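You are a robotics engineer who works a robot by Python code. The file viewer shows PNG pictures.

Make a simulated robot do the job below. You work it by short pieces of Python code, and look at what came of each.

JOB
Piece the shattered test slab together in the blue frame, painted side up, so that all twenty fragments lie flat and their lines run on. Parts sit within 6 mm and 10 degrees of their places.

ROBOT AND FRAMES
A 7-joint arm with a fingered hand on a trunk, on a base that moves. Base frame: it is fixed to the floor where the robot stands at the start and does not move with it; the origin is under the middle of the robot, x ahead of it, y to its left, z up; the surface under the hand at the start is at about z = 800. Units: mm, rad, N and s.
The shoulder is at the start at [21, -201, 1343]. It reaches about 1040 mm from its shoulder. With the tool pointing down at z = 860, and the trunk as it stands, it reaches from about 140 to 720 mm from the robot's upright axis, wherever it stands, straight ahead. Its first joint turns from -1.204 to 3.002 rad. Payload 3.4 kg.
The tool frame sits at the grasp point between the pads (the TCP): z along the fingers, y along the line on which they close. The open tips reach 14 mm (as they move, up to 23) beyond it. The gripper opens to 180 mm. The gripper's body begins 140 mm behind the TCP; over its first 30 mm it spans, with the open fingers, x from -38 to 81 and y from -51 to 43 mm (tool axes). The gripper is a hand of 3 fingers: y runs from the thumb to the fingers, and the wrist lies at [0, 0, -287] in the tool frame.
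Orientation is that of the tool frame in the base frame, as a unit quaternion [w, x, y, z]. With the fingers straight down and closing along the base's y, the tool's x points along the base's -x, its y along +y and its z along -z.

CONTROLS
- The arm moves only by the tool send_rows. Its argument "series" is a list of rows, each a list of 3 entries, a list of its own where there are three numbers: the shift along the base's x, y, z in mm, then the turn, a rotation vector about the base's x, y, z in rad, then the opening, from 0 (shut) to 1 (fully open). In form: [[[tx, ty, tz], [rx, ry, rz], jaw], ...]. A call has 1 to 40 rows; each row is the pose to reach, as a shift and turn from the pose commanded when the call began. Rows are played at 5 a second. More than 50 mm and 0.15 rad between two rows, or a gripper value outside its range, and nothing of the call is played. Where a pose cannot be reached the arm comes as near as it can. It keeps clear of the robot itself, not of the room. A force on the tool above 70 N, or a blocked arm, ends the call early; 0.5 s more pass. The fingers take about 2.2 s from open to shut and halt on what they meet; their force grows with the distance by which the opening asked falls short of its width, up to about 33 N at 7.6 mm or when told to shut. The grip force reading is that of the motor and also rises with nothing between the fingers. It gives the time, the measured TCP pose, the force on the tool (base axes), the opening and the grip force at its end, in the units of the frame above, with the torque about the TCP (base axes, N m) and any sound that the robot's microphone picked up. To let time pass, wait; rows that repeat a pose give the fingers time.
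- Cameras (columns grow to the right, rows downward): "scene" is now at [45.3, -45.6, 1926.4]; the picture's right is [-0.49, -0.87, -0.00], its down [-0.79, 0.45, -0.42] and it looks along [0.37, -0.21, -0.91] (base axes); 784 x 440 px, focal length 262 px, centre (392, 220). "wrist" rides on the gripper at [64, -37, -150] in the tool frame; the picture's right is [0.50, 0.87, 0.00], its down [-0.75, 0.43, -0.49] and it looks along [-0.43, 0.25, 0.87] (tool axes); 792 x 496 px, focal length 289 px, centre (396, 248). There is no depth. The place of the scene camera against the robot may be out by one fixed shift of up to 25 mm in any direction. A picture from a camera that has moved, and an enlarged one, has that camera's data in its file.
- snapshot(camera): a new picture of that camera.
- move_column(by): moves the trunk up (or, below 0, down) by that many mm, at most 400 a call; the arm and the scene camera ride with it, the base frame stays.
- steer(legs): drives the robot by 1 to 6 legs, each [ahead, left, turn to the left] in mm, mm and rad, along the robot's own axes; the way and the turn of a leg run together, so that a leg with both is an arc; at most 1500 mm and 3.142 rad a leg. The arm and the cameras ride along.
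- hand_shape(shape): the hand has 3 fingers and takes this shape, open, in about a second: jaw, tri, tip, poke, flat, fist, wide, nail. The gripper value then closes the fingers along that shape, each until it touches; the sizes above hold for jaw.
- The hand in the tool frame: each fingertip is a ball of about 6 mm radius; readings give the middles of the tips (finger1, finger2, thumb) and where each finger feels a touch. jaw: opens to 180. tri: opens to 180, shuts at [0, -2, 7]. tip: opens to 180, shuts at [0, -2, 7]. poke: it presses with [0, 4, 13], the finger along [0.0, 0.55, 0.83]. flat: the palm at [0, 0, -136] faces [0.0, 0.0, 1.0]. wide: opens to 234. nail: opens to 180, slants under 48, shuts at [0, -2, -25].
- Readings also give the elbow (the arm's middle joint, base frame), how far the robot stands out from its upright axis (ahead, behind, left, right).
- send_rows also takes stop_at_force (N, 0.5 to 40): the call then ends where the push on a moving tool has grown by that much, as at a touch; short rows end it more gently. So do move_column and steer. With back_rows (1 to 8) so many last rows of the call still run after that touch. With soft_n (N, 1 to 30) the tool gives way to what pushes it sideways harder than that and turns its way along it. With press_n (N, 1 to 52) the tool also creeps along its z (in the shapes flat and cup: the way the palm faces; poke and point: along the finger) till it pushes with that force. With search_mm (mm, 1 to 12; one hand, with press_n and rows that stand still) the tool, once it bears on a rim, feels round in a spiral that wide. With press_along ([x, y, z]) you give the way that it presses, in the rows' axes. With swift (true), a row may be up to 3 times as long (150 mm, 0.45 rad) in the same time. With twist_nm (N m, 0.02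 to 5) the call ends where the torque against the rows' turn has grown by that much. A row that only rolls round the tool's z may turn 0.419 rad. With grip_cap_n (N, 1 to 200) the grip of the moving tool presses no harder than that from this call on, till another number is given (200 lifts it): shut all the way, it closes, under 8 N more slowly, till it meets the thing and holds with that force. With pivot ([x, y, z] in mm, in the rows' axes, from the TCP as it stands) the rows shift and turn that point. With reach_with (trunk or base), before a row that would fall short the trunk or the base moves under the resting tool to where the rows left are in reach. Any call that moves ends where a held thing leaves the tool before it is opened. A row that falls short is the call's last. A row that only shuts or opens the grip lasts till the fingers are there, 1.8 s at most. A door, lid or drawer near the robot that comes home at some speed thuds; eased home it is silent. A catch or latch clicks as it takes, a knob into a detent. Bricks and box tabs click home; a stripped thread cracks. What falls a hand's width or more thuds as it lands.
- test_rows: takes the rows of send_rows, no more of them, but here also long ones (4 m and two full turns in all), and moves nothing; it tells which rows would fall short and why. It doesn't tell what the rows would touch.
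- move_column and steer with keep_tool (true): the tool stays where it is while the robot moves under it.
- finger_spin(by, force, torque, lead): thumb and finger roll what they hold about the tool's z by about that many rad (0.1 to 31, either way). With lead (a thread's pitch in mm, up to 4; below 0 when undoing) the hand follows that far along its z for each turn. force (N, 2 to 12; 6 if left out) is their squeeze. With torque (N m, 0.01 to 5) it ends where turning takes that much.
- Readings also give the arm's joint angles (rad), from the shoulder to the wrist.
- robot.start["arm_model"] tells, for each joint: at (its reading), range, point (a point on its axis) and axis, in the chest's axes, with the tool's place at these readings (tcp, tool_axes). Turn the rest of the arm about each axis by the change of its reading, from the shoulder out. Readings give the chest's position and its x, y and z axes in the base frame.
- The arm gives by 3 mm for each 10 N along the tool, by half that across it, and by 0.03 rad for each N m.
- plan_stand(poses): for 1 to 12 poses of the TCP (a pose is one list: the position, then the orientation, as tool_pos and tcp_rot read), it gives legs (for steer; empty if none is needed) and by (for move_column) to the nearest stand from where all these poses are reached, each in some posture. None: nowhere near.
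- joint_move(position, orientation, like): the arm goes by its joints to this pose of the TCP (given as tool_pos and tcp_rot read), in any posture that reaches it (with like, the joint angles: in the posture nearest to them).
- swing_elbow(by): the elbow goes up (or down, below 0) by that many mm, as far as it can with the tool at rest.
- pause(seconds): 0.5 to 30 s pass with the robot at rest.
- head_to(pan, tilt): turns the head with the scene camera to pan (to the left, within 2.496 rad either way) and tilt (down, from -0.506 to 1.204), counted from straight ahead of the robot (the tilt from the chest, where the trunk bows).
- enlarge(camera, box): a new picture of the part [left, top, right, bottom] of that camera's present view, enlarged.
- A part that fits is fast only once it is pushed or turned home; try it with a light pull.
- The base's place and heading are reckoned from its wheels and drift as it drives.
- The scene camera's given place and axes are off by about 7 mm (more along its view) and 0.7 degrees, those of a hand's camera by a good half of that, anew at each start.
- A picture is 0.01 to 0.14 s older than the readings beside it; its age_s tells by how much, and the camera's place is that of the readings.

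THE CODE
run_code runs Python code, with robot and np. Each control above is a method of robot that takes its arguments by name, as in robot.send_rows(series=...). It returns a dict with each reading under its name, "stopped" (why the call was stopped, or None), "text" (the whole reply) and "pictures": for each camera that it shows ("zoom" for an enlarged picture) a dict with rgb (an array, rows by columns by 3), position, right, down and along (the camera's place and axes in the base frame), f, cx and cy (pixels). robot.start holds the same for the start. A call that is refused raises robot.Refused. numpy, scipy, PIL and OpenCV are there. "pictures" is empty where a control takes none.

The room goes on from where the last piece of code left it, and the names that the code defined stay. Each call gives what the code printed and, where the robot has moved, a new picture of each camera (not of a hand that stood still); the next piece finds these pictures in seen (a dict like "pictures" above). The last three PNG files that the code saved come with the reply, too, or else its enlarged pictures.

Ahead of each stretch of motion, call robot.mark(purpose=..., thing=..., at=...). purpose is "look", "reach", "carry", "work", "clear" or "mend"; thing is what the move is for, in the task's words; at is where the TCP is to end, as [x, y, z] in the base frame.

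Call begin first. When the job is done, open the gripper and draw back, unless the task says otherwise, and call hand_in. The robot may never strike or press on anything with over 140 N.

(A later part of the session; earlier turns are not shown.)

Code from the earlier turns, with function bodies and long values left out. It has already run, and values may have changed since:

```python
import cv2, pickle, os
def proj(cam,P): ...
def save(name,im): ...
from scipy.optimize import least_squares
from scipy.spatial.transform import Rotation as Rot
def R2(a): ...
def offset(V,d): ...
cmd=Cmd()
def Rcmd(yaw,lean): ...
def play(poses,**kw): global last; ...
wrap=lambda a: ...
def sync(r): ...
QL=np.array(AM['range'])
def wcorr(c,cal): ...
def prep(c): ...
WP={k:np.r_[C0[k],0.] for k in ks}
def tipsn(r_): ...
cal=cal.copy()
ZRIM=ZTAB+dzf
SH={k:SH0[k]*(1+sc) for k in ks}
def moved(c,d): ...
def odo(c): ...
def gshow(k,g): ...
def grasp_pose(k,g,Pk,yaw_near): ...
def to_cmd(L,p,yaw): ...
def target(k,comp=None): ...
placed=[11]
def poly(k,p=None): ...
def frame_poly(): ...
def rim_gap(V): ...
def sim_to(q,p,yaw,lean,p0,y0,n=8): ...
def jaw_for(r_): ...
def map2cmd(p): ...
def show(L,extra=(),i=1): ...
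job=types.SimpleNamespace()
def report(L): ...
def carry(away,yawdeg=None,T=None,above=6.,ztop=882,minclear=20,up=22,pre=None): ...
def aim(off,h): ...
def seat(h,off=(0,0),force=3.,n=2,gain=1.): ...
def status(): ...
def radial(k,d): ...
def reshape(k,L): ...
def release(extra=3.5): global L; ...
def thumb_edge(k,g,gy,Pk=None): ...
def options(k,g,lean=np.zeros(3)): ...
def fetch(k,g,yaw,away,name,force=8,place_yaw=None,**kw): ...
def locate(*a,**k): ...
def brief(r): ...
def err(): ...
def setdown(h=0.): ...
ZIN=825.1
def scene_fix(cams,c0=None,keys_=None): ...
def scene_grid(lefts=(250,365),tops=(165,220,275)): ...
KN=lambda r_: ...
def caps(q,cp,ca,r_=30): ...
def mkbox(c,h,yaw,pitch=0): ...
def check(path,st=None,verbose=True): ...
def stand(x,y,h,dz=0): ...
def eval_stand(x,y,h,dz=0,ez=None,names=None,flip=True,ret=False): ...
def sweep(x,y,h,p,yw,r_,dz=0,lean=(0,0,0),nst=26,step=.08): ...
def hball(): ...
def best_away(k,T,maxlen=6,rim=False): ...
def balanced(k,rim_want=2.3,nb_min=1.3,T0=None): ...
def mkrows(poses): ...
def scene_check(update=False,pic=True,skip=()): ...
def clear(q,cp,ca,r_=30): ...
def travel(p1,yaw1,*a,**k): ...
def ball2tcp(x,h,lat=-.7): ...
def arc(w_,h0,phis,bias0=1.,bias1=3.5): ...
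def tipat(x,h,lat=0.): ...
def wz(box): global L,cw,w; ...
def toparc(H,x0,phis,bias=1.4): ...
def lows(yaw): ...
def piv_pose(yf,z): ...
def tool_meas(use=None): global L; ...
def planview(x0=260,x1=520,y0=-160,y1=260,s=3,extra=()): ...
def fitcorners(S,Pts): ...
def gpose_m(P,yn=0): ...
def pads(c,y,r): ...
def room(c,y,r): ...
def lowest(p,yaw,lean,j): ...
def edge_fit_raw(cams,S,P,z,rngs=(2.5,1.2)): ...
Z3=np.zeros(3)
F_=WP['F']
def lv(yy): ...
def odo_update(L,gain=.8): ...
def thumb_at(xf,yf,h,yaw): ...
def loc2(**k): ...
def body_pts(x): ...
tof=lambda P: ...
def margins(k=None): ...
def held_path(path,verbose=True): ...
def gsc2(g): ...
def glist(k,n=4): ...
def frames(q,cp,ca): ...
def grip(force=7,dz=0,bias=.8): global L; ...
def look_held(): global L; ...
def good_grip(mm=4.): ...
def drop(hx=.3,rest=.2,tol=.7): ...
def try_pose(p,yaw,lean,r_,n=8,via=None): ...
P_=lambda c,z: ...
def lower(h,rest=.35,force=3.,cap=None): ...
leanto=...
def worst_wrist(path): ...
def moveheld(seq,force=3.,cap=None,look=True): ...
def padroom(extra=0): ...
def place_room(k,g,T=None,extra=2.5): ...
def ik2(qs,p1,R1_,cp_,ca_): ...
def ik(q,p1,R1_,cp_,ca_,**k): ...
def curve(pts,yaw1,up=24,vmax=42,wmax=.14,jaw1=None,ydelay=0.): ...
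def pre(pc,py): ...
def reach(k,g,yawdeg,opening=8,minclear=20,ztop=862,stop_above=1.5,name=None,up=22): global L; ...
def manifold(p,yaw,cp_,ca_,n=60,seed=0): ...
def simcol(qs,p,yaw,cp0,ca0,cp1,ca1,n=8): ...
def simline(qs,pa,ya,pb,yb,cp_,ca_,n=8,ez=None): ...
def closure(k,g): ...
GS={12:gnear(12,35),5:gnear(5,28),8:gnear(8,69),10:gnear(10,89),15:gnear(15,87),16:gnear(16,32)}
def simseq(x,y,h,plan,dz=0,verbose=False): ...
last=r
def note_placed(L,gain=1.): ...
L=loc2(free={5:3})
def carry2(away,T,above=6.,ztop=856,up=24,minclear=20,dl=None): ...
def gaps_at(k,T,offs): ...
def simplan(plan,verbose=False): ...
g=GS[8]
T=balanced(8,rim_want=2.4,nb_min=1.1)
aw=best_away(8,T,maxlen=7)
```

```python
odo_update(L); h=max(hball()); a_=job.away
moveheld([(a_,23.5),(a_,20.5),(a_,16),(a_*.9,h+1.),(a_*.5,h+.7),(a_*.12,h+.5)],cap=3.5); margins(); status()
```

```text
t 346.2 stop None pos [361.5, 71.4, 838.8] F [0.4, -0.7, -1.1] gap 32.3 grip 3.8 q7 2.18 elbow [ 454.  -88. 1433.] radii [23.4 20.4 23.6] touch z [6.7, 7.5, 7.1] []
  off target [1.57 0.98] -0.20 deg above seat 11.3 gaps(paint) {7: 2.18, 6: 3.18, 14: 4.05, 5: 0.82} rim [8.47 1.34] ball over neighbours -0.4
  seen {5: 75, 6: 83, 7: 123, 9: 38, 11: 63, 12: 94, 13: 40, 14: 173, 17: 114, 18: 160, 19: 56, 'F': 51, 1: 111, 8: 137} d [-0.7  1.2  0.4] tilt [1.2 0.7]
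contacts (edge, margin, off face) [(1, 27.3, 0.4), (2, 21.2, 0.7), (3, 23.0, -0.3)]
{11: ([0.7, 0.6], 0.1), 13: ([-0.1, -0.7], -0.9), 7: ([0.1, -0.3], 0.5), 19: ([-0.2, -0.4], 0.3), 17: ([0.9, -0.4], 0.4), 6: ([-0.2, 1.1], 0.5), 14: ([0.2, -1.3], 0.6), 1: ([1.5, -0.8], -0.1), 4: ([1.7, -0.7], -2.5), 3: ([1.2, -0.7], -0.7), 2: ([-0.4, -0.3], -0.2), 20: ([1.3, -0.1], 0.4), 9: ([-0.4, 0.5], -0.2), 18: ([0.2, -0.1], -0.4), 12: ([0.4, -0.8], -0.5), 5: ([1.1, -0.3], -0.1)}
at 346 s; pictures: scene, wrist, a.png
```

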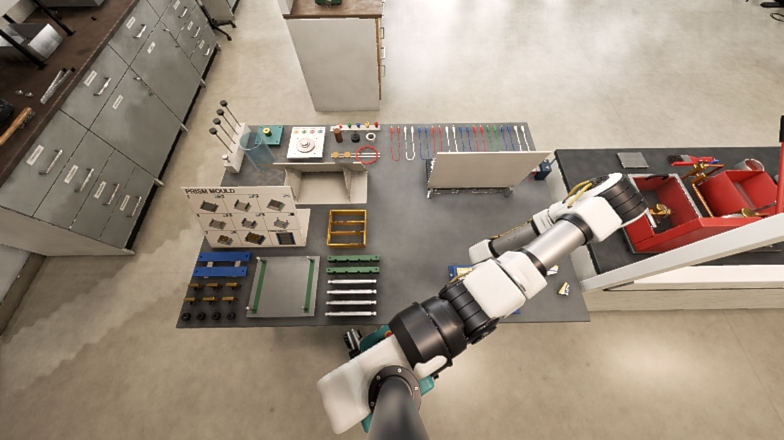

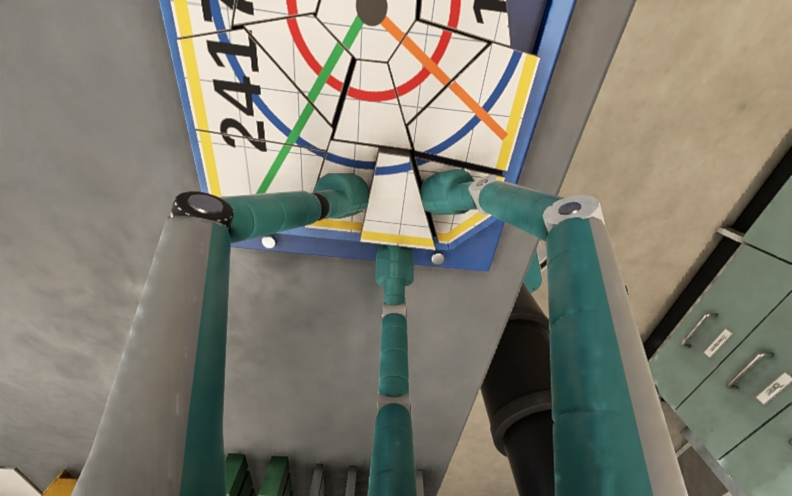

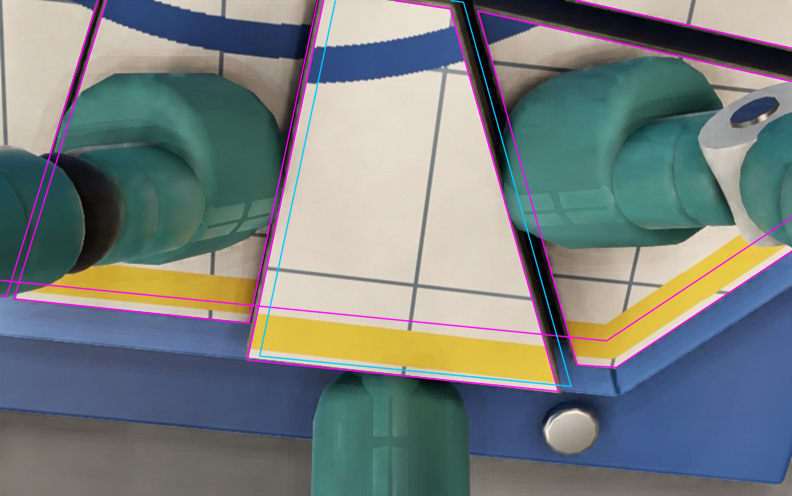

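```python
moveheld([((.2,-.05),h+.4)])
rg=rim_gap(poly(8,L['P'][8]))
if not last['stopped'] and rg.min()>1.9 and err()[0]<1.: release(extra=2.2); status()
```

```text
t 346.8 stop None pos [363.2, 70.2, 838.9] F [-0.2, 0.9, -1.1] gap 32.3 grip 3.5 q7 2.18 elbow [ 451.  -94. 1435.] radii [23.4 20.4 23.6] touch z [7.9, 6.9, 7.6] []
  off target [1.26 0.08] -0.02 deg above seat 11.9 gaps(paint) {7: 1.39, 6: 2.56, 14: 3.44, 5: 0.94} rim [8.86 2.31] ball over neighbours 0.2
  seen {5: 75, 6: 69, 7: 121, 9: 43, 11: 58, 12: 98, 13: 42, 14: 172, 17: 111, 18: 161, 19: 57, 'F': 49, 1: 116, 8: 136} d [ 0.2  0.6 -1.3] tilt [1.2 0.5]
at 347 s; pictures: scene, wrist, a.png
```

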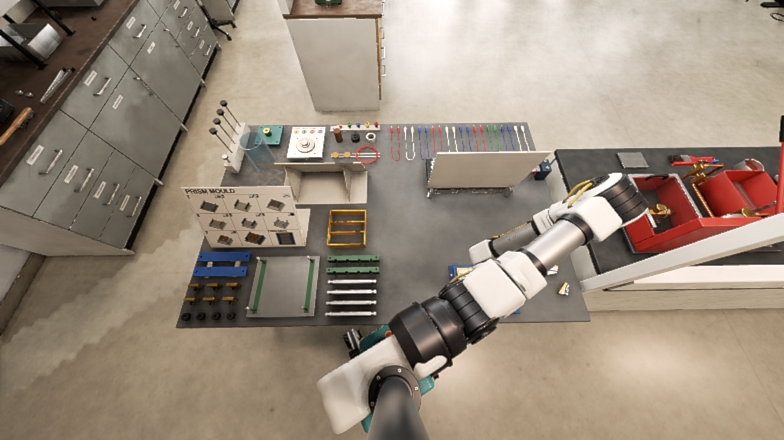

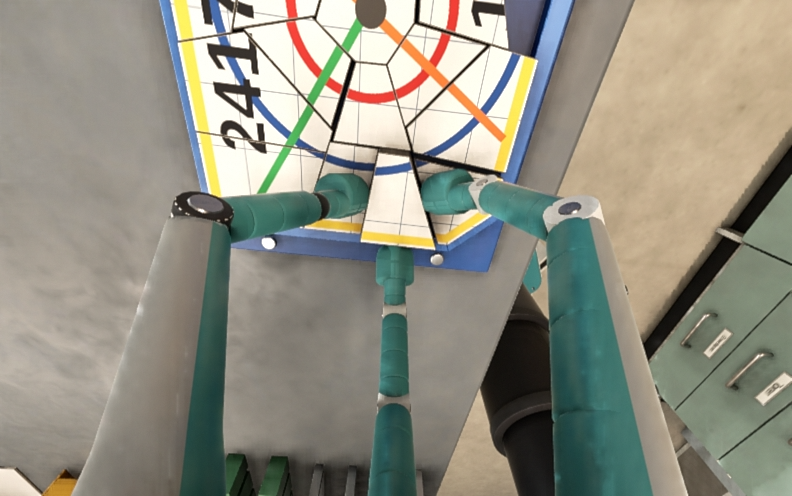

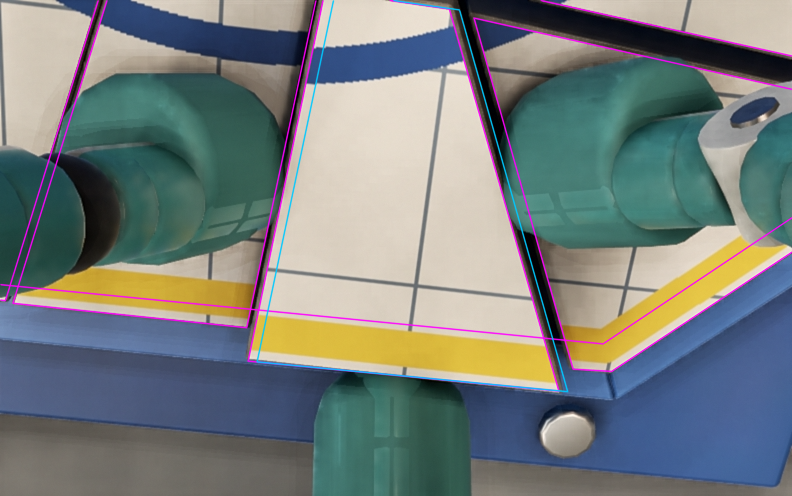

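```python
release(extra=2.2); status()
```

```text
t 347.9 stop None pos [363.1, 70.1, 839.2] F [-0.1, -0.7, -0.7] gap 42.7 grip 0.1 q7 2.18 elbow [ 451.  -94. 1435.] radii [28.4 27.4 28.2] touch z [] []
  on release moved [-1.72  0.12  0.11] tilt [ 0.2 -0.3]
  off target [-0.46  0.2 ] 0.10 deg above seat 0.2 gaps(paint) {7: 1.85, 6: 1.29, 14: 2.09, 5: 2.75} rim [7.52 2.09] ball over neighbours 0.7
{11: ([0.8, 0.3], 0.3), 13: ([-0.1, -0.7], -0.9), 7: ([-0.1, -0.6], 0.8), 19: ([-0.2, -0.5], 0.3), 17: ([0.8, -0.5], 0.5), 6: ([-0.4, 0.9], 0.6), 14: ([0.2, -1.4], 0.7), 1: ([1.6, -0.9], 0.0), 4: ([1.7, -0.7], -2.5), 3: ([1.2, -0.7], -0.7), 2: ([-0.4, -0.3], -0.2), 20: ([1.3, -0.1], 0.4), 9: ([-0.4, 0.5], -0.2), 18: ([0.2, -0.2], -0.3), 12: ([0.3, -0.9], -0.5), 5: ([1.2, -0.4], 0.1), 8: ([0.1, -0.7], 0.2)}
at 348 s; pictures: scene, wrist, a.png
```

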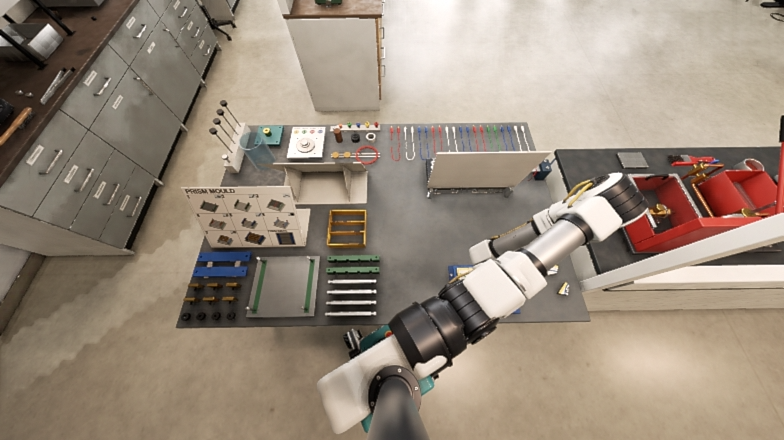

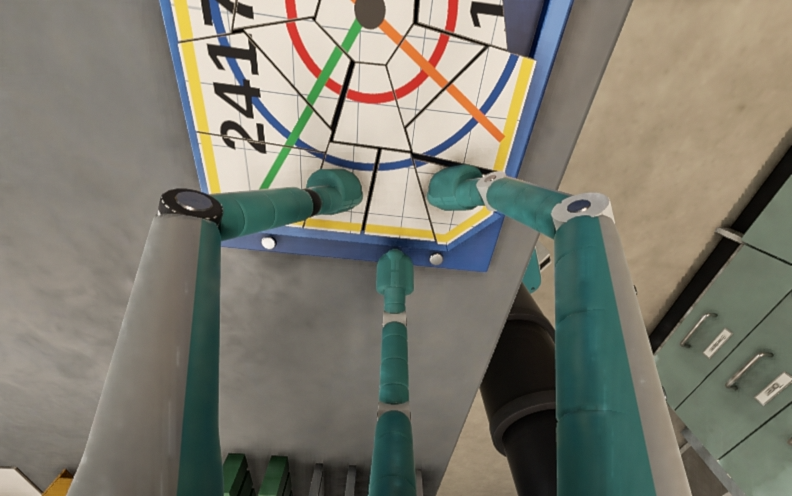

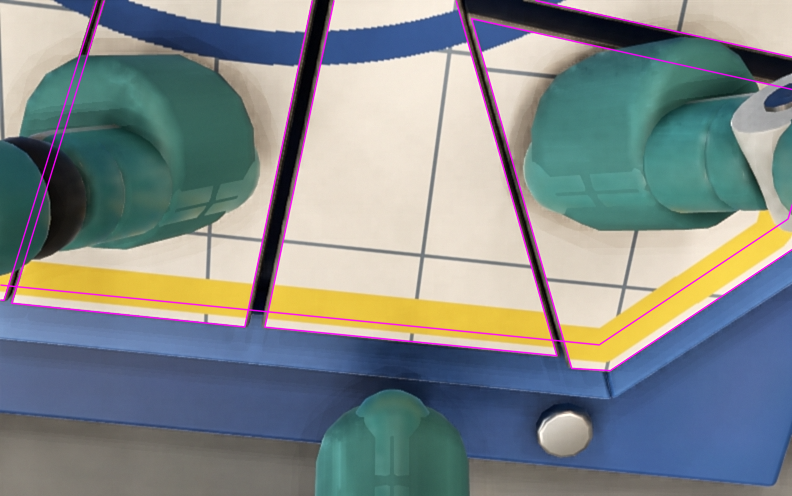

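```python
g=GS[10]; gshow(10,g)
reach(10,g,179,up=14); assert not last['stopped']; print(last['joint angles'])
reshape(10,L); grip(8,bias=0); print(last['fingertips'])
```

```text
10 (2, 1, 0) th 89 r 29.4 mg [ 7.3 16.9  6.7] dev [-26.  24.  28.] c [-0.8  0.8] score 31
pick yaw 180 f1,f2,thumb on [0, 1, 2] room [99.  51.9 92.4]
check 22 rows {'table': (46, 'm150')} q7 0.73..2.17 ikerr 0.2 | every row is in reach
t 353.2 stop None pos [582.4, -96.0, 823.8] F [-0.1, -0.4, 0.2] gap 63.3 grip 0.1 q7 0.54 elbow [ 559.   39. 1451.] radii [37.9 38.5 37.3] touch z [] []
  tool-cmd [-4.6 -2.6  1.1] {10: ([-0.0, 0.2, 0.0], 144, 0.14)}
  seen [2, 3, 4, 5, 6, 8, 9, 10, 11, 12, 13, 15, 16, 19, 20, 'F'] [-2.9 -0.1 -0.3]
to grip [ 2.93  0.37 -1.09] 0.1 deg
[-0.937, 2.222, -0.668, 1.702, -2.604, -0.269, 0.539]
reshape 10 [[-0.08, -0.28], [-0.05, -0.17], [-0.02, -0.13], [-0.1, -0.11]]
t 354.8 stop None pos [584.3, -96.6, 823.1] F [0.7, -0.1, 0.8] gap 42.4 grip 7.7 q7 0.55 elbow [ 559.   40. 1447.] radii [27.2 26.7 25.3] touch z [7.2, 6.3, 7.5] []
  tool-cmd [-5.4 -3.6  1.1] {10: ([1.4, -0.9, 1.7], 109, 0.07)}
held [3.1  0.79 1.84] depth 5.4
contacts (edge, margin, off face) [(0, 13.7, 1.1), (1, 21.7, 1.1), (2, 11.9, 1.2)]
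[[23.6, 13.5, 7.0], [-23.0, 13.6, 6.9], [0.8, -25.3, 7.2]]
at 355 s; pictures: scene, wrist, a.png
```

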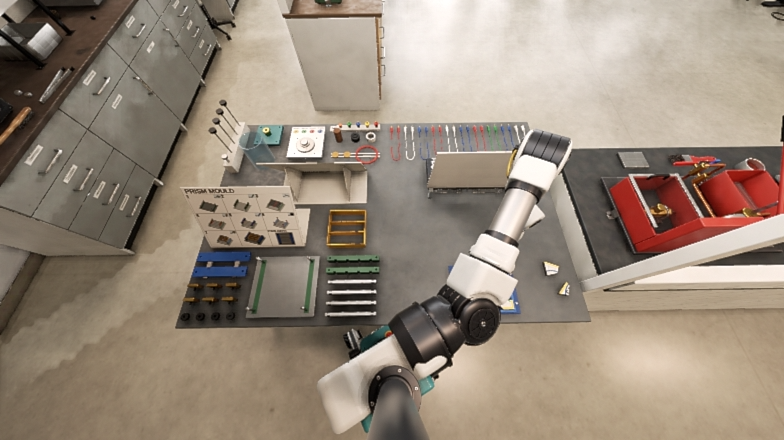

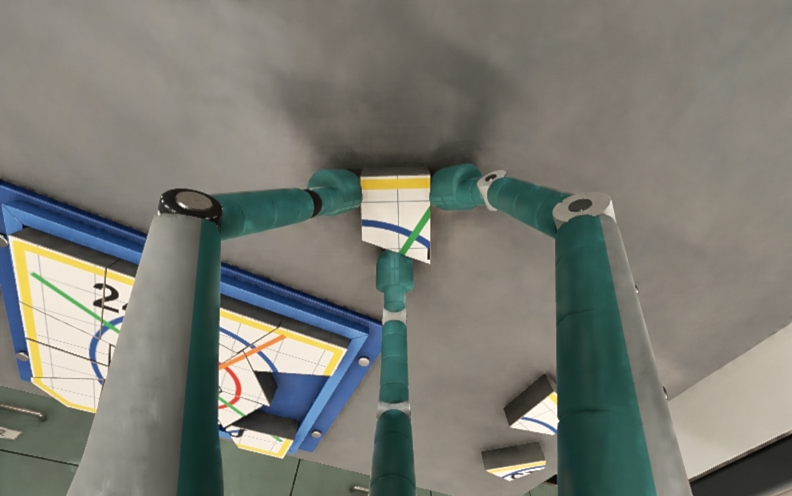

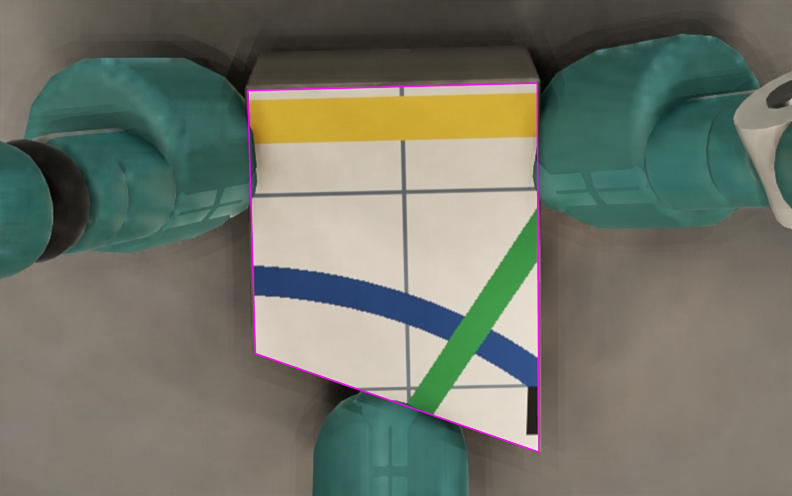

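```python
assert good_grip()
T=target(10,1.)+[-.8,.9,0]; gaps_at(10,T,((0,0),(3.5,-5)))
VIA=(470,-140); carry2((3.5,-5),T,above=6.,ztop=854)
```

```text
(0, 0) {4: 0.33, 3: 3.41, 2: 1.52} rim [2.36]
(3.5, -5) {4: 3.68, 3: -0.18, 2: 4.64} rim [-2.79]
check 20 rows {'table': (52, 'm30')} q7 0.55..1.18 ikerr 0.3 | every row is in reach
t 359.9 stop None pos [368.8, -98.0, 850.6] F [0.3, 0.0, -1.2] gap 42.3 grip 8.4 q7 1.16 elbow [ 486.  -46. 1473.] radii [28.1 23.9 25.3] touch z [7.5, 7.3, 7.2] []
  off target [ 1.65 -4.35] 0.87 deg above seat 23.2 gaps(paint) {4: 3.97, 3: 1.13, 2: 2.63} rim [-2.21] ball over neighbours 11.9
  seen {2: 78, 3: 116, 4: 53, 5: 120, 6: 150, 7: 74, 8: 65, 9: 156, 11: 80, 12: 183, 13: 110, 14: 160, 17: 63, 18: 160, 19: 74, 20: 124, 'F': 167, 1: 117, 10: 94} d [-1.2  0.5 -0.5] tilt [ 0.2 -0. ]
[-0.517, 2.07, -1.377, 2.026, -1.576, -0.347, 1.155]
contacts (edge, margin, off face) [(0, 13.8, -0.1), (1, 21.7, 0.5), (2, 12.0, 1.0)]
[11.  11.1 -9. ]
at 360 s; pictures: scene, wrist, a.png
```

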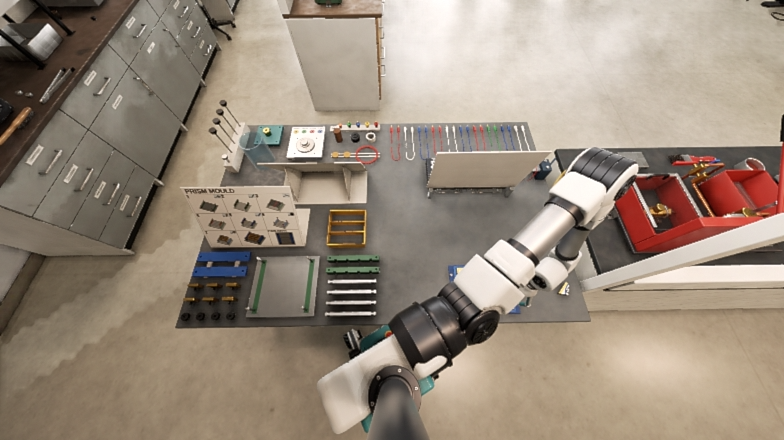

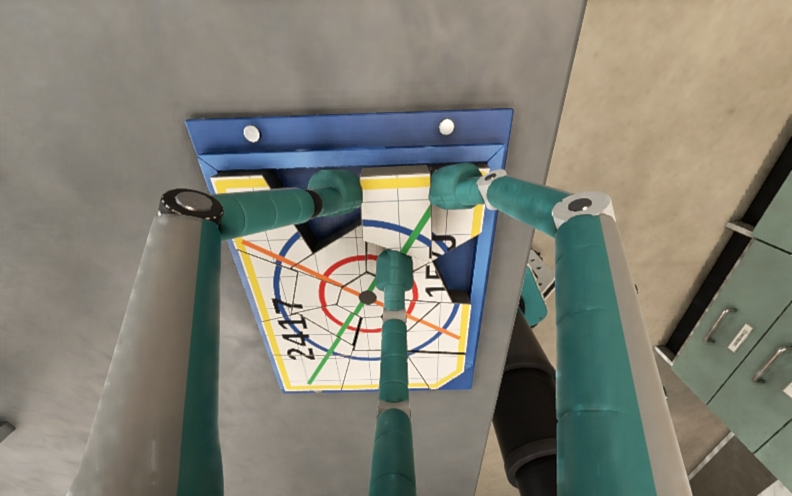

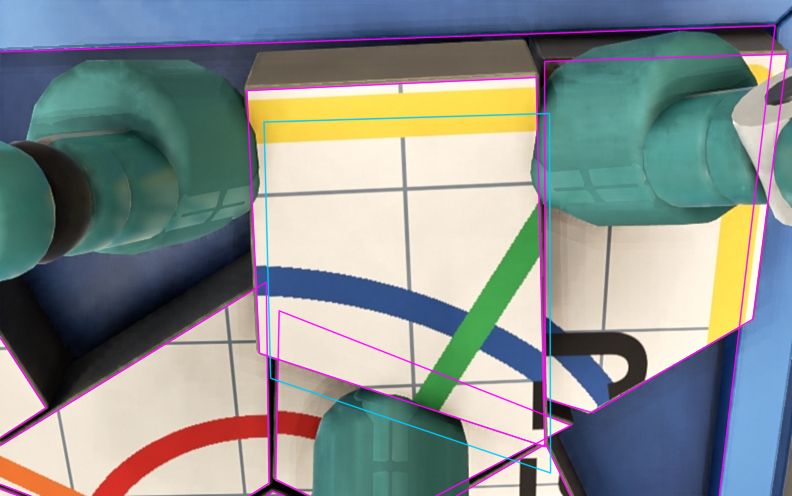

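```python
odo_update(L); h=max(hball()); gaps_at(10,job.T,((1,-4.5),(.8,-3.5),(.8,-2),(.5,0)))
moveheld([((1.1,-4.),20.5)],cap=4.5)
```

```text
(1, -4.5) {4: 4.53, 3: 1.55, 2: 2.45} rim [-2.18]
(0.8, -3.5) {4: 3.66, 3: 1.77, 2: 2.32} rim [-1.18]
(0.8, -2) {4: 2.26, 3: 1.79, 2: 2.43} rim [0.32]
(0.5, 0) {4: 0.5, 3: 2.13, 2: 2.28} rim [2.33]
t 361.0 stop None pos [368.2, -98.9, 848.5] F [-0.2, -0.3, -0.3] gap 41.8 grip 4.6 q7 1.14 elbow [ 483.  -50. 1476.] radii [28.1 23.9 27.1] touch z [7.0, 7.1, 7.2] []
  off target [ 0.92 -4.61] 0.78 deg above seat 20.9 gaps(paint) {4: 4.66, 3: 1.8, 2: 2.08} rim [-2.41] ball over neighbours 9.9
  seen {2: 61, 3: 117, 4: 50, 5: 109, 6: 147, 7: 71, 8: 71, 9: 156, 11: 77, 12: 182, 13: 111, 14: 157, 17: 62, 18: 159, 19: 73, 20: 124, 'F': 165, 1: 117, 10: 100} d [-1.2  1.4 -1. ] tilt [0.2 0.1]
at 361 s; pictures: scene, wrist, a.png
```

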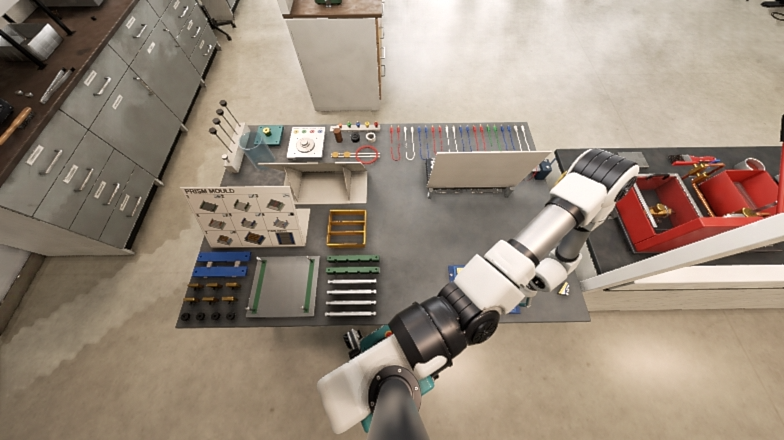

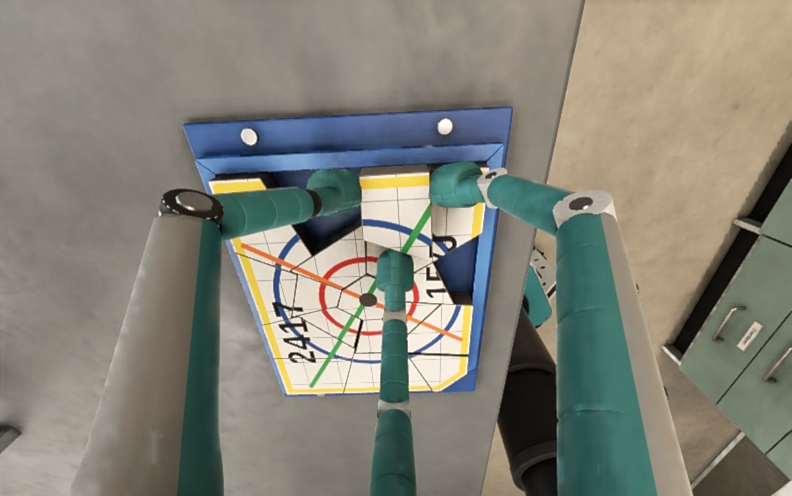

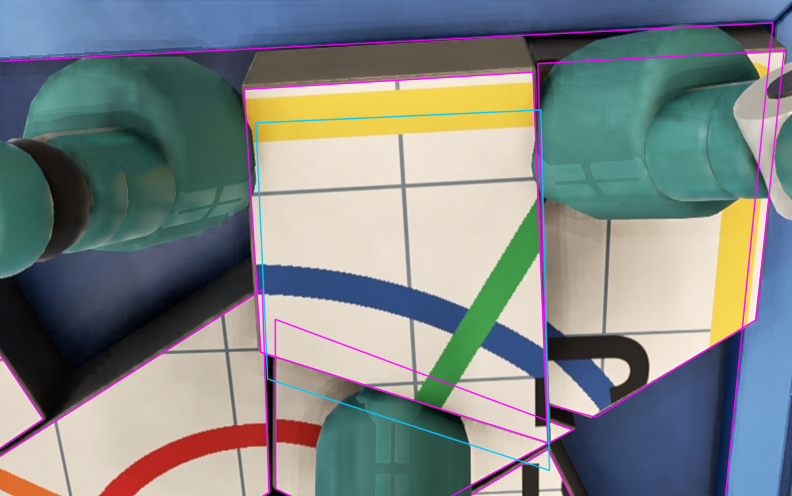

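```python
moveheld([((.75,-4.3),19.),((.75,-4.3),15.5),((.7,-3.8),h+1.2),((.3,-1.5),h+.8),((-.1,.1),h+.6)]); margins(); status()
```

```text
t 362.4 stop None pos [368.6, -95.2, 838.7] F [-0.1, -1.1, -0.7] gap 42.3 grip 4.7 q7 1.09 elbow [ 481.  -54. 1467.] radii [28.1 25.3 27.1] touch z [7.8, 6.7, 6.7] []
  off target [ 0.57 -0.37] -0.14 deg above seat 10.3 gaps(paint) {19: 9.67, 4: 1.12, 3: 2.03, 2: 2.35} rim [1.91] ball over neighbours -0.5
  seen {2: 65, 3: 131, 4: 58, 5: 107, 6: 150, 7: 67, 8: 72, 9: 157, 11: 76, 12: 185, 13: 109, 14: 166, 17: 63, 18: 158, 19: 78, 20: 122, 'F': 160, 1: 115, 10: 108} d [-1.4  2.   0.2] tilt [ 0.3 -0.1]
contacts (edge, margin, off face) [(0, 12.9, 0.2), (1, 22.0, 0.9), (2, 12.7, 0.7)]
{11: ([0.6, 0.2], 0.4), 13: ([-0.2, -0.8], -0.9), 7: ([0.0, -0.9], 0.8), 19: ([-0.3, -0.5], 0.4), 17: ([0.6, -0.9], 0.6), 6: ([-0.1, 0.2], 0.6), 14: ([0.3, -1.7], 0.6), 1: ([1.3, -1.1], -0.3), 4: ([0.9, 0.3], -2.3), 3: ([0.5, 0.0], -0.9), 2: ([-0.8, 0.4], -0.5), 20: ([0.4, 0.3], 0.5), 9: ([-0.7, 0.1], -0.3), 18: ([0.1, -0.7], -0.3), 12: ([0.2, -1.4], -0.4), 5: ([1.1, -1.0], 0.0), 8: ([-0.0, -1.2], 0.3)}
at 363 s; pictures: scene, wrist, a.png
```

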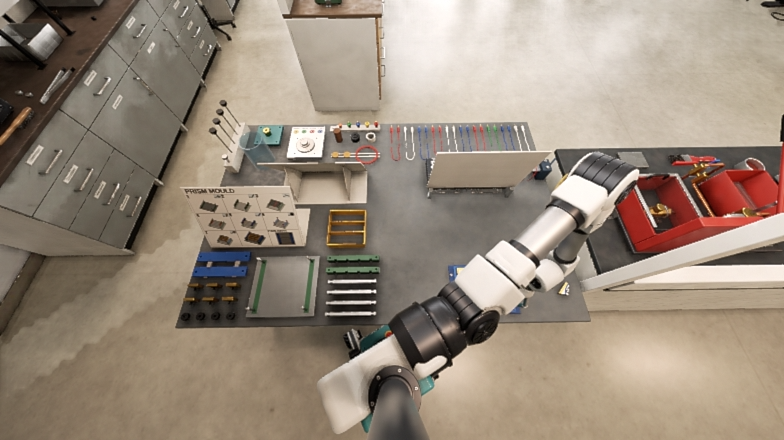

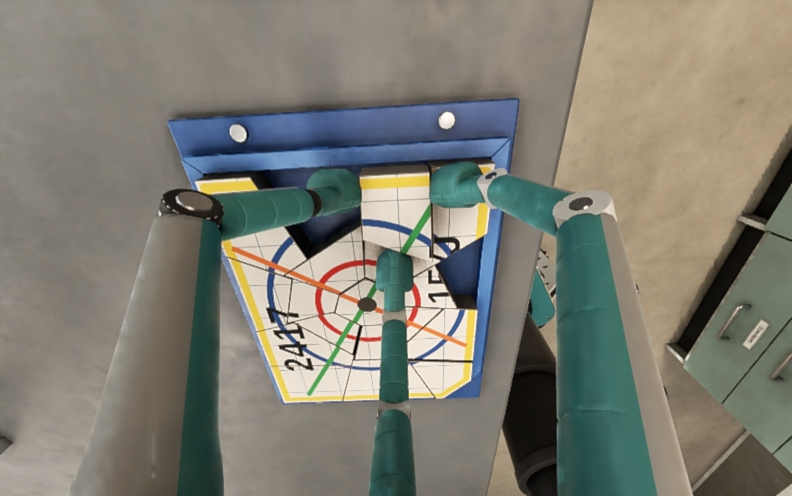

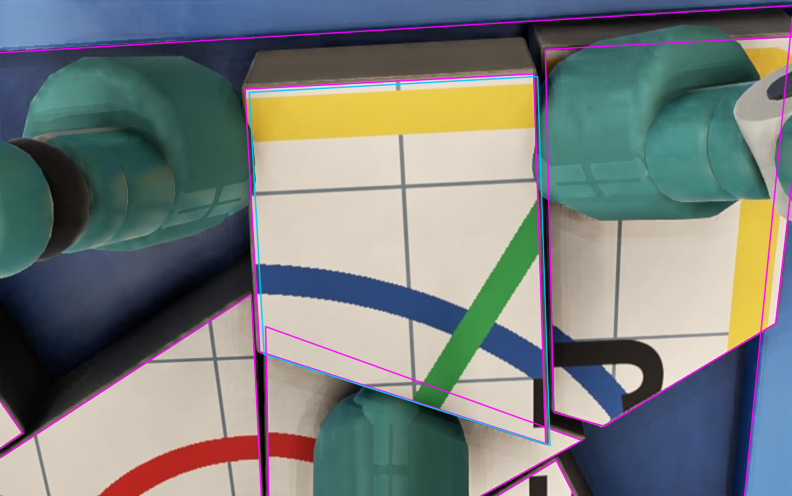

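```python
x0_=job.held[1].copy(); moveheld([((-.2,.4),h)],cap=2.5); print('moved in hand',np.round(job.held[1]-x0_,2))
rg=rim_gap(poly(10,L['P'][10]))
if not last['stopped'] and rg.min()>2.1 and err()[0]<1.: release(extra=2.2); status()
```

```text
t 363.3 stop None pos [367.5, -92.9, 839.6] F [-0.2, 0.2, -1.8] gap 43.6 grip 2.4 q7 1.09 elbow [ 483.  -55. 1469.] radii [28.6 25.3 27.1] touch z [7.0, 7.5, 7.3] []
  off target [0.36 1.31] -0.52 deg above seat 11.3 gaps(paint) {19: 8.27, 4: 0.83, 3: 2.23, 2: 2.31} rim [3.47] ball over neighbours 0.6
  seen {2: 75, 3: 132, 4: 57, 5: 106, 6: 147, 7: 68, 8: 73, 9: 155, 11: 76, 12: 184, 13: 110, 14: 160, 17: 61, 18: 159, 19: 78, 20: 124, 'F': 146, 1: 115, 10: 109} d [-1.5  1.5 -1.2] tilt [0.3 0.7]
moved in hand [-0.3   0.21  0.1 ]
at 363 s; pictures: scene, wrist, a.png
```

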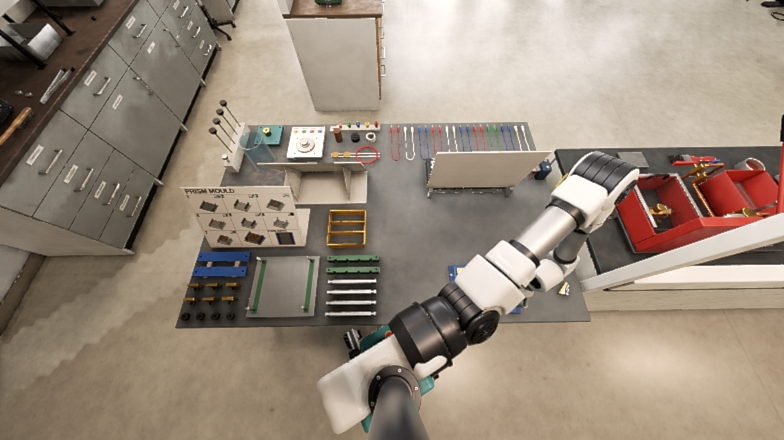

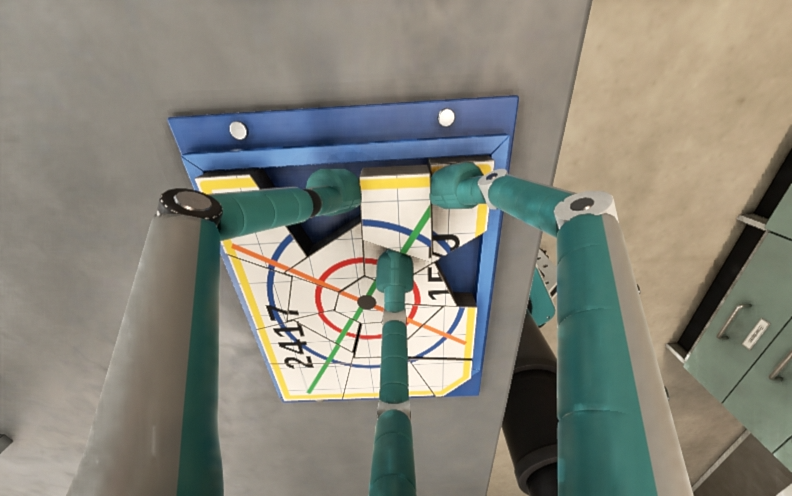

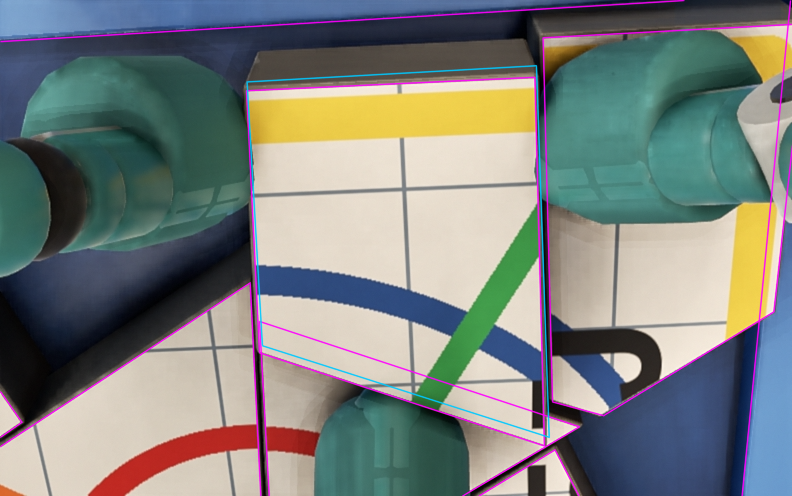

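```python
release(extra=2.2); status()
```

```text
t 364.5 stop None pos [367.6, -92.8, 839.9] F [0.4, 0.4, 0.3] gap 54.6 grip 0.1 q7 1.09 elbow [ 483.  -55. 1469.] radii [32.4 33.7 33.2] touch z [] []
  on release moved [-0.66 -1.12 -0.28] tilt [-0.3  2.3]
  off target [-0.3   0.18] -0.80 deg above seat 4.7 gaps(paint) {19: 8.77, 4: 2.01, 3: 2.82, 2: 1.87} rim [2.28] ball over neighbours 0.9
{11: ([0.7, 0.2], 0.4), 13: ([-0.2, -0.8], -0.8), 7: ([0.1, -0.9], 0.7), 19: ([-0.3, -0.4], 0.4), 17: ([0.6, -0.8], 0.6), 6: ([-0.1, 0.2], 0.6), 14: ([0.3, -1.7], 0.5), 1: ([1.3, -1.2], -0.3), 4: ([1.0, 0.7], -0.6), 3: ([0.5, 0.0], -0.9), 2: ([-1.0, 0.4], -0.9), 20: ([0.5, 0.3], 0.5), 9: ([-0.6, 0.1], -0.3), 18: ([0.1, -0.7], -0.3), 12: ([0.2, -1.4], -0.4), 5: ([1.1, -1.0], -0.0), 8: ([-0.1, -1.3], 0.3), 10: ([-1.1, 1.1], -0.8)}
at 365 s; pictures: scene, wrist, a.png
```

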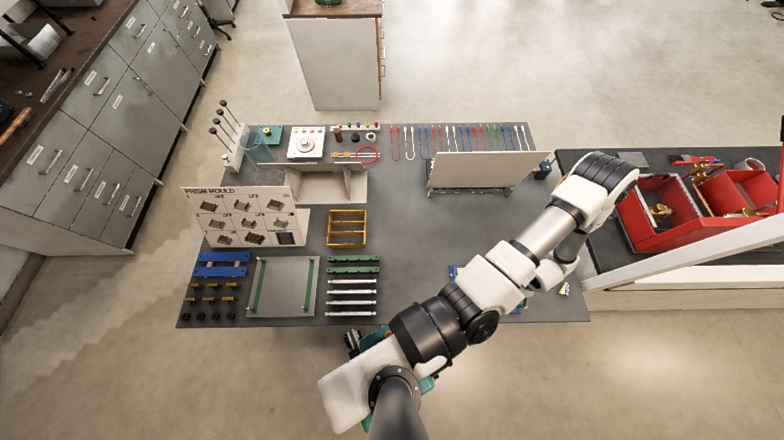

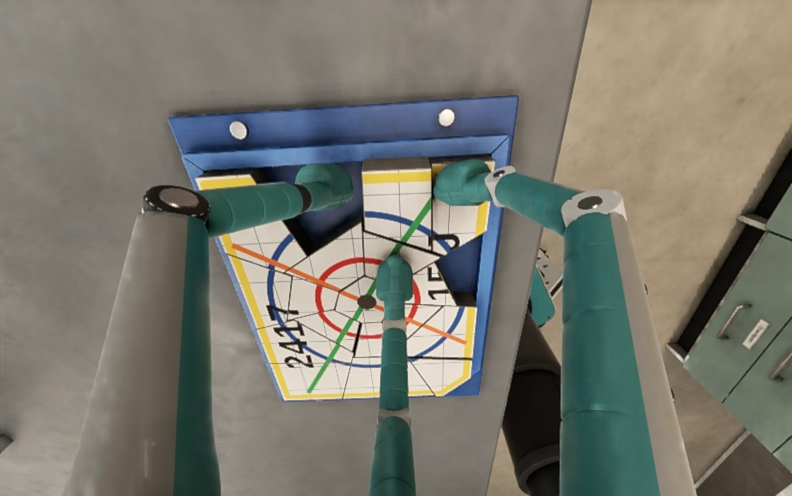

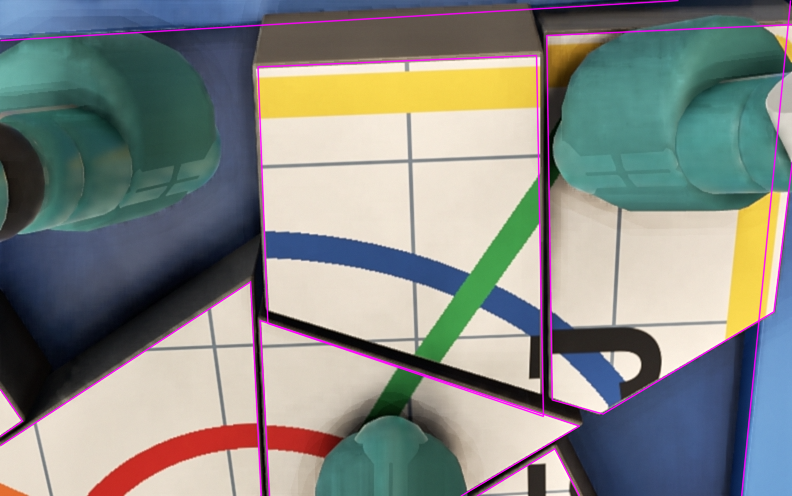

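```python
w=robot.enlarge(camera='wrist',box=[330,140,470,270])['pictures']['zoom']; cw=moved(odo(wcorr(prep(w),cal)),L['d']); c1=L['cams'][1]
SB=offset(SH[10],.35); print(np.round(proj(c1,np.c_[poly(10,L['P'][10]),np.full(4,L['Z'][10])])[0]))
def bpts(x,k=10):
    R=Rot.from_rotvec(np.r_[x[3:5],0])*Rot.from_euler('z',x[5]); return x[:3]+R.apply(np.c_[SH[k],np.zeros(len(SH[k]))]),x[:3]+R.apply(np.c_[offset(SH[k],.35),np.full(len(SH[k]),-17.8)])
uv0=proj(c1,np.c_[poly(10,L['P'][10]),np.full(4,L['Z'][10])])[0]; idx=lambda uv:int(np.argmin(np.linalg.norm(uv0-uv,axis=1)))
obs=[(0,idx(uv),uv) for uv in ((258,68),(540,55),(543,414),(268,312))]+[(1,idx((258,68)),(265,15)),(1,idx((540,55)),(530,5))]
def f(x):
    T_,B_=bpts(x); return np.r_[np.concatenate([(proj(c1,(T_,B_)[s][i])[0]-uv)/2 for s,i,uv in obs]),(B_[:,2].min()-(ZIN-18))*1.]
s=least_squares(f,np.r_[L['P'][10][:2],829,-.15,0,L['P'][10][2]],x_scale=[1,1,1,.02,.02,.02]); T_,B_=bpts(s.x); print(np.round(s.fun,1),np.degrees(s.x[3:5])); print(tof(T_),tof(B_)); X10=s.x
im=w['rgb'].copy(); cv2.polylines(im,[np.int32(proj(cw,np.c_[frame_poly(),np.full(5,ZRIM)])[0])],True,(255,0,255),1); save('a.png',im)
```

```text
[[537.  55.]
 [543. 416.]
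 [268. 323.]
 [258.  67.]]
[-1.  -1.4  0.4  0.5 -0.6 -4.6 -0.4  1.2  0.7  1.5  0.9  2.1  3.3] [-5.68904871  0.58966771]
[[ -48.7 -103.   833.6]
 [ -49.4  -48.3  828.2]
 [  -9.2  -66.7  829.4]
 [ -12.1 -103.9  833.1]] [[ -49.3 -105.1  815.9]
 [ -50.   -49.6  810.4]
 [  -9.1  -68.2  811.7]
 [ -12.1 -106.   815.4]]
at 365 s; pictures: a.png
```

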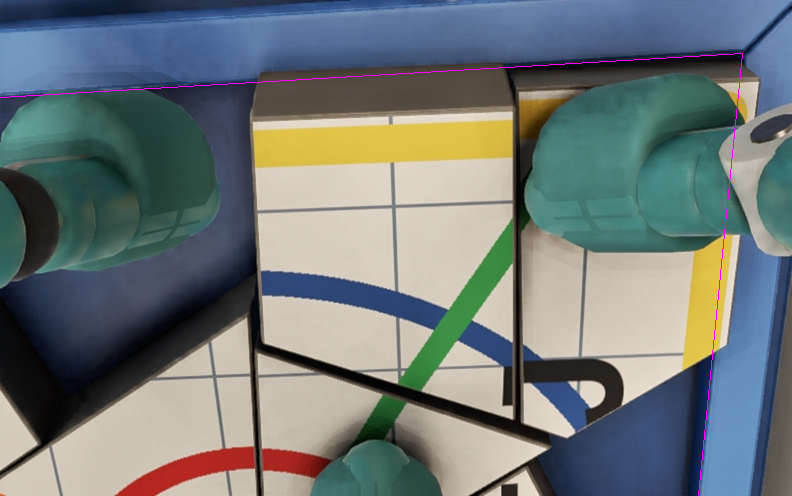

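```python
RM=38.; yw=np.radians(122.5); lnm=leanto(4,272.5)
def f1_at(xf,yf,zc):
    b=np.r_[F_[:2]+R2(F_[2])@[xf,yf],zc-1.4]; return b-Rcmd(yw,lnm).apply(tipsn(RM)[0])
p1,y1=to_cmd(L,f1_at(-30,-115,828.5),yw); print(p1-cmd.p)
path=travel(p1+[0,0,11],y1,jaw_for(RM),lnm,ztop=852,up=10)+[(p1+[0,0,3],y1,lnm,jaw_for(RM)),(p1+[0,0,.8],y1,lnm,jaw_for(RM))]
print([round(lowest(*x)) for x in path]); m,ok=check(path); assert ok
robot.mark(purpose='mend',thing='slab fragment 10: push it off the rim so that it lies flat',at=(p1+[0,6,0]).tolist()); r=play(path)
placed.remove(10); w10=WP.pop(10); L=loc2(); WP[10]=w10; placed.append(10)
print(tof(np.array([L['p']+L['R']@np.array(t) for t in r['fingertips']])+[0,0,1.4])); show(L)
```

```text
[-2.28411919 -2.49827865 -2.27367951]
[828, 835, 836, 837, 838, 838, 837, 837, 835, 834, 832, 830, 822, 820]
check 14 rows {'table': (58, 'm30')} q7 0.31..1.16 ikerr 0.3 | every row is in reach
t 367.7 stop None pos [364.1, -95.1, 839.3] F [-0.1, 1.1, -0.2] gap 64.7 grip 0.0 q7 0.25 elbow [ 469.  -63. 1463.] radii [38.4 37.7 38.2] touch z [] []
  tool-cmd [-3.8  0.5  1.8] {}
[[ -31.8 -114.8  831. ]
 [ -64.6  -58.2  834.8]
 [   1.5  -57.4  834. ]]
at 368 s; pictures: scene, wrist, a.png
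```

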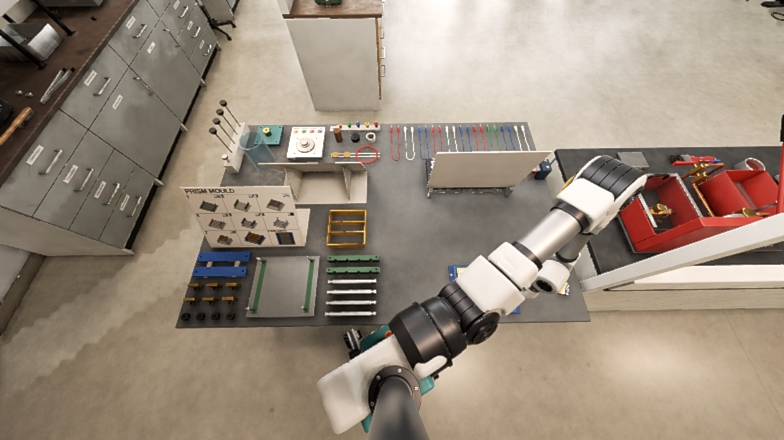

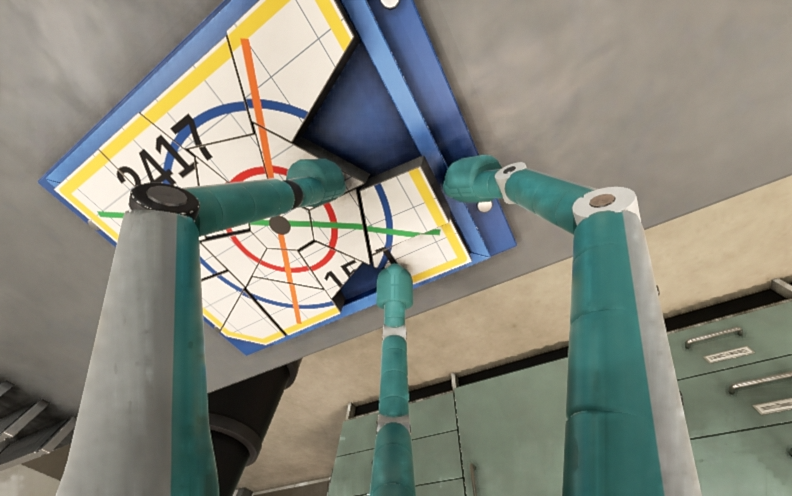

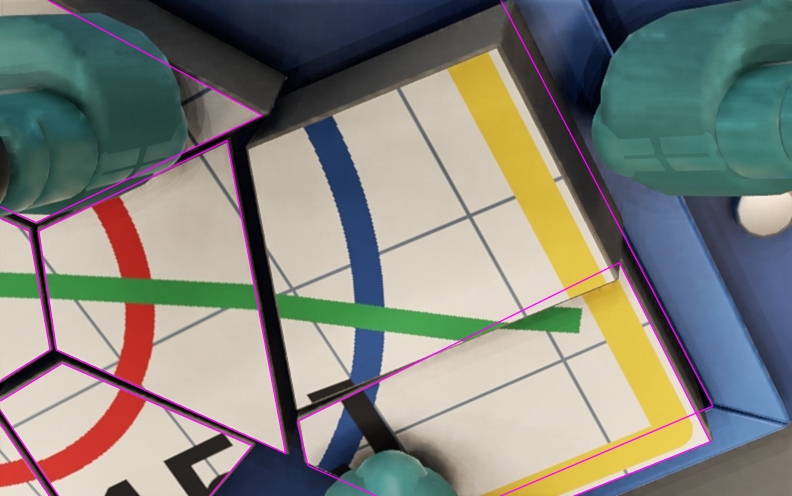

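```python
b=L['p']+L['R']@np.array(r['fingertips'][0])+[0,0,1.4]
tb=lambda xf,yf,z:to_cmd(L,L['p']+np.r_[F_[:2]+R2(F_[2])@[xf,yf],z]-b,L['yaw'])[0]
r=play([(tb(-29.5,-112.5,829.2),cmd.yaw,cmd.lean,cmd.jaw),(tb(-29,-110,829.2),cmd.yaw,cmd.lean,cmd.jaw),(tb(-29,-107.6,829.2),cmd.yaw,cmd.lean,cmd.jaw)],stop_at_force=4)
if r['stopped']: print(r['text']); sync(r)
WP[10]=target(10,1.)+[-1,1.2,0]
L=loc2(free={10:3,4:1.5,2:1.5,3:1.5},full3d=[10],first=(4,2,1.2)); print(L['TL'],L['Z'][10]-ZIN); print(tof(np.array([L['p']+L['R']@np.array(t) for t in r['fingertips']])+[0,0,1.4])); show(L)
```

```text
t 368.7 stop None pos [368.7, -88.6, 836.7] F [-0.2, 0.4, -0.1] gap 64.8 grip 0.1 q7 0.24 elbow [ 469.  -67. 1468.] radii [38.4 38.  38.2] touch z [] []
  tool-cmd [-2.7 -0.3  1.6] {10: ([0.3, -0.4, 0.6], 134, 0.06), 4: ([-0.1, -0.1, -0.1], 121, 0.07), 2: ([-0.2, 0.0, -0.2], 129, 0.05), 3: ([-0.1, 0.0, -0.0], 94, 0.07)}
{10: array([-0.09003064,  0.25573844])} 0.46628369011534687
[[ -28.  -108.4  829.1]
 [ -61.4  -52.3  832.4]
 [   5.3  -51.1  832. ]]
at 369 s; pictures: scene, wrist, a.png
```

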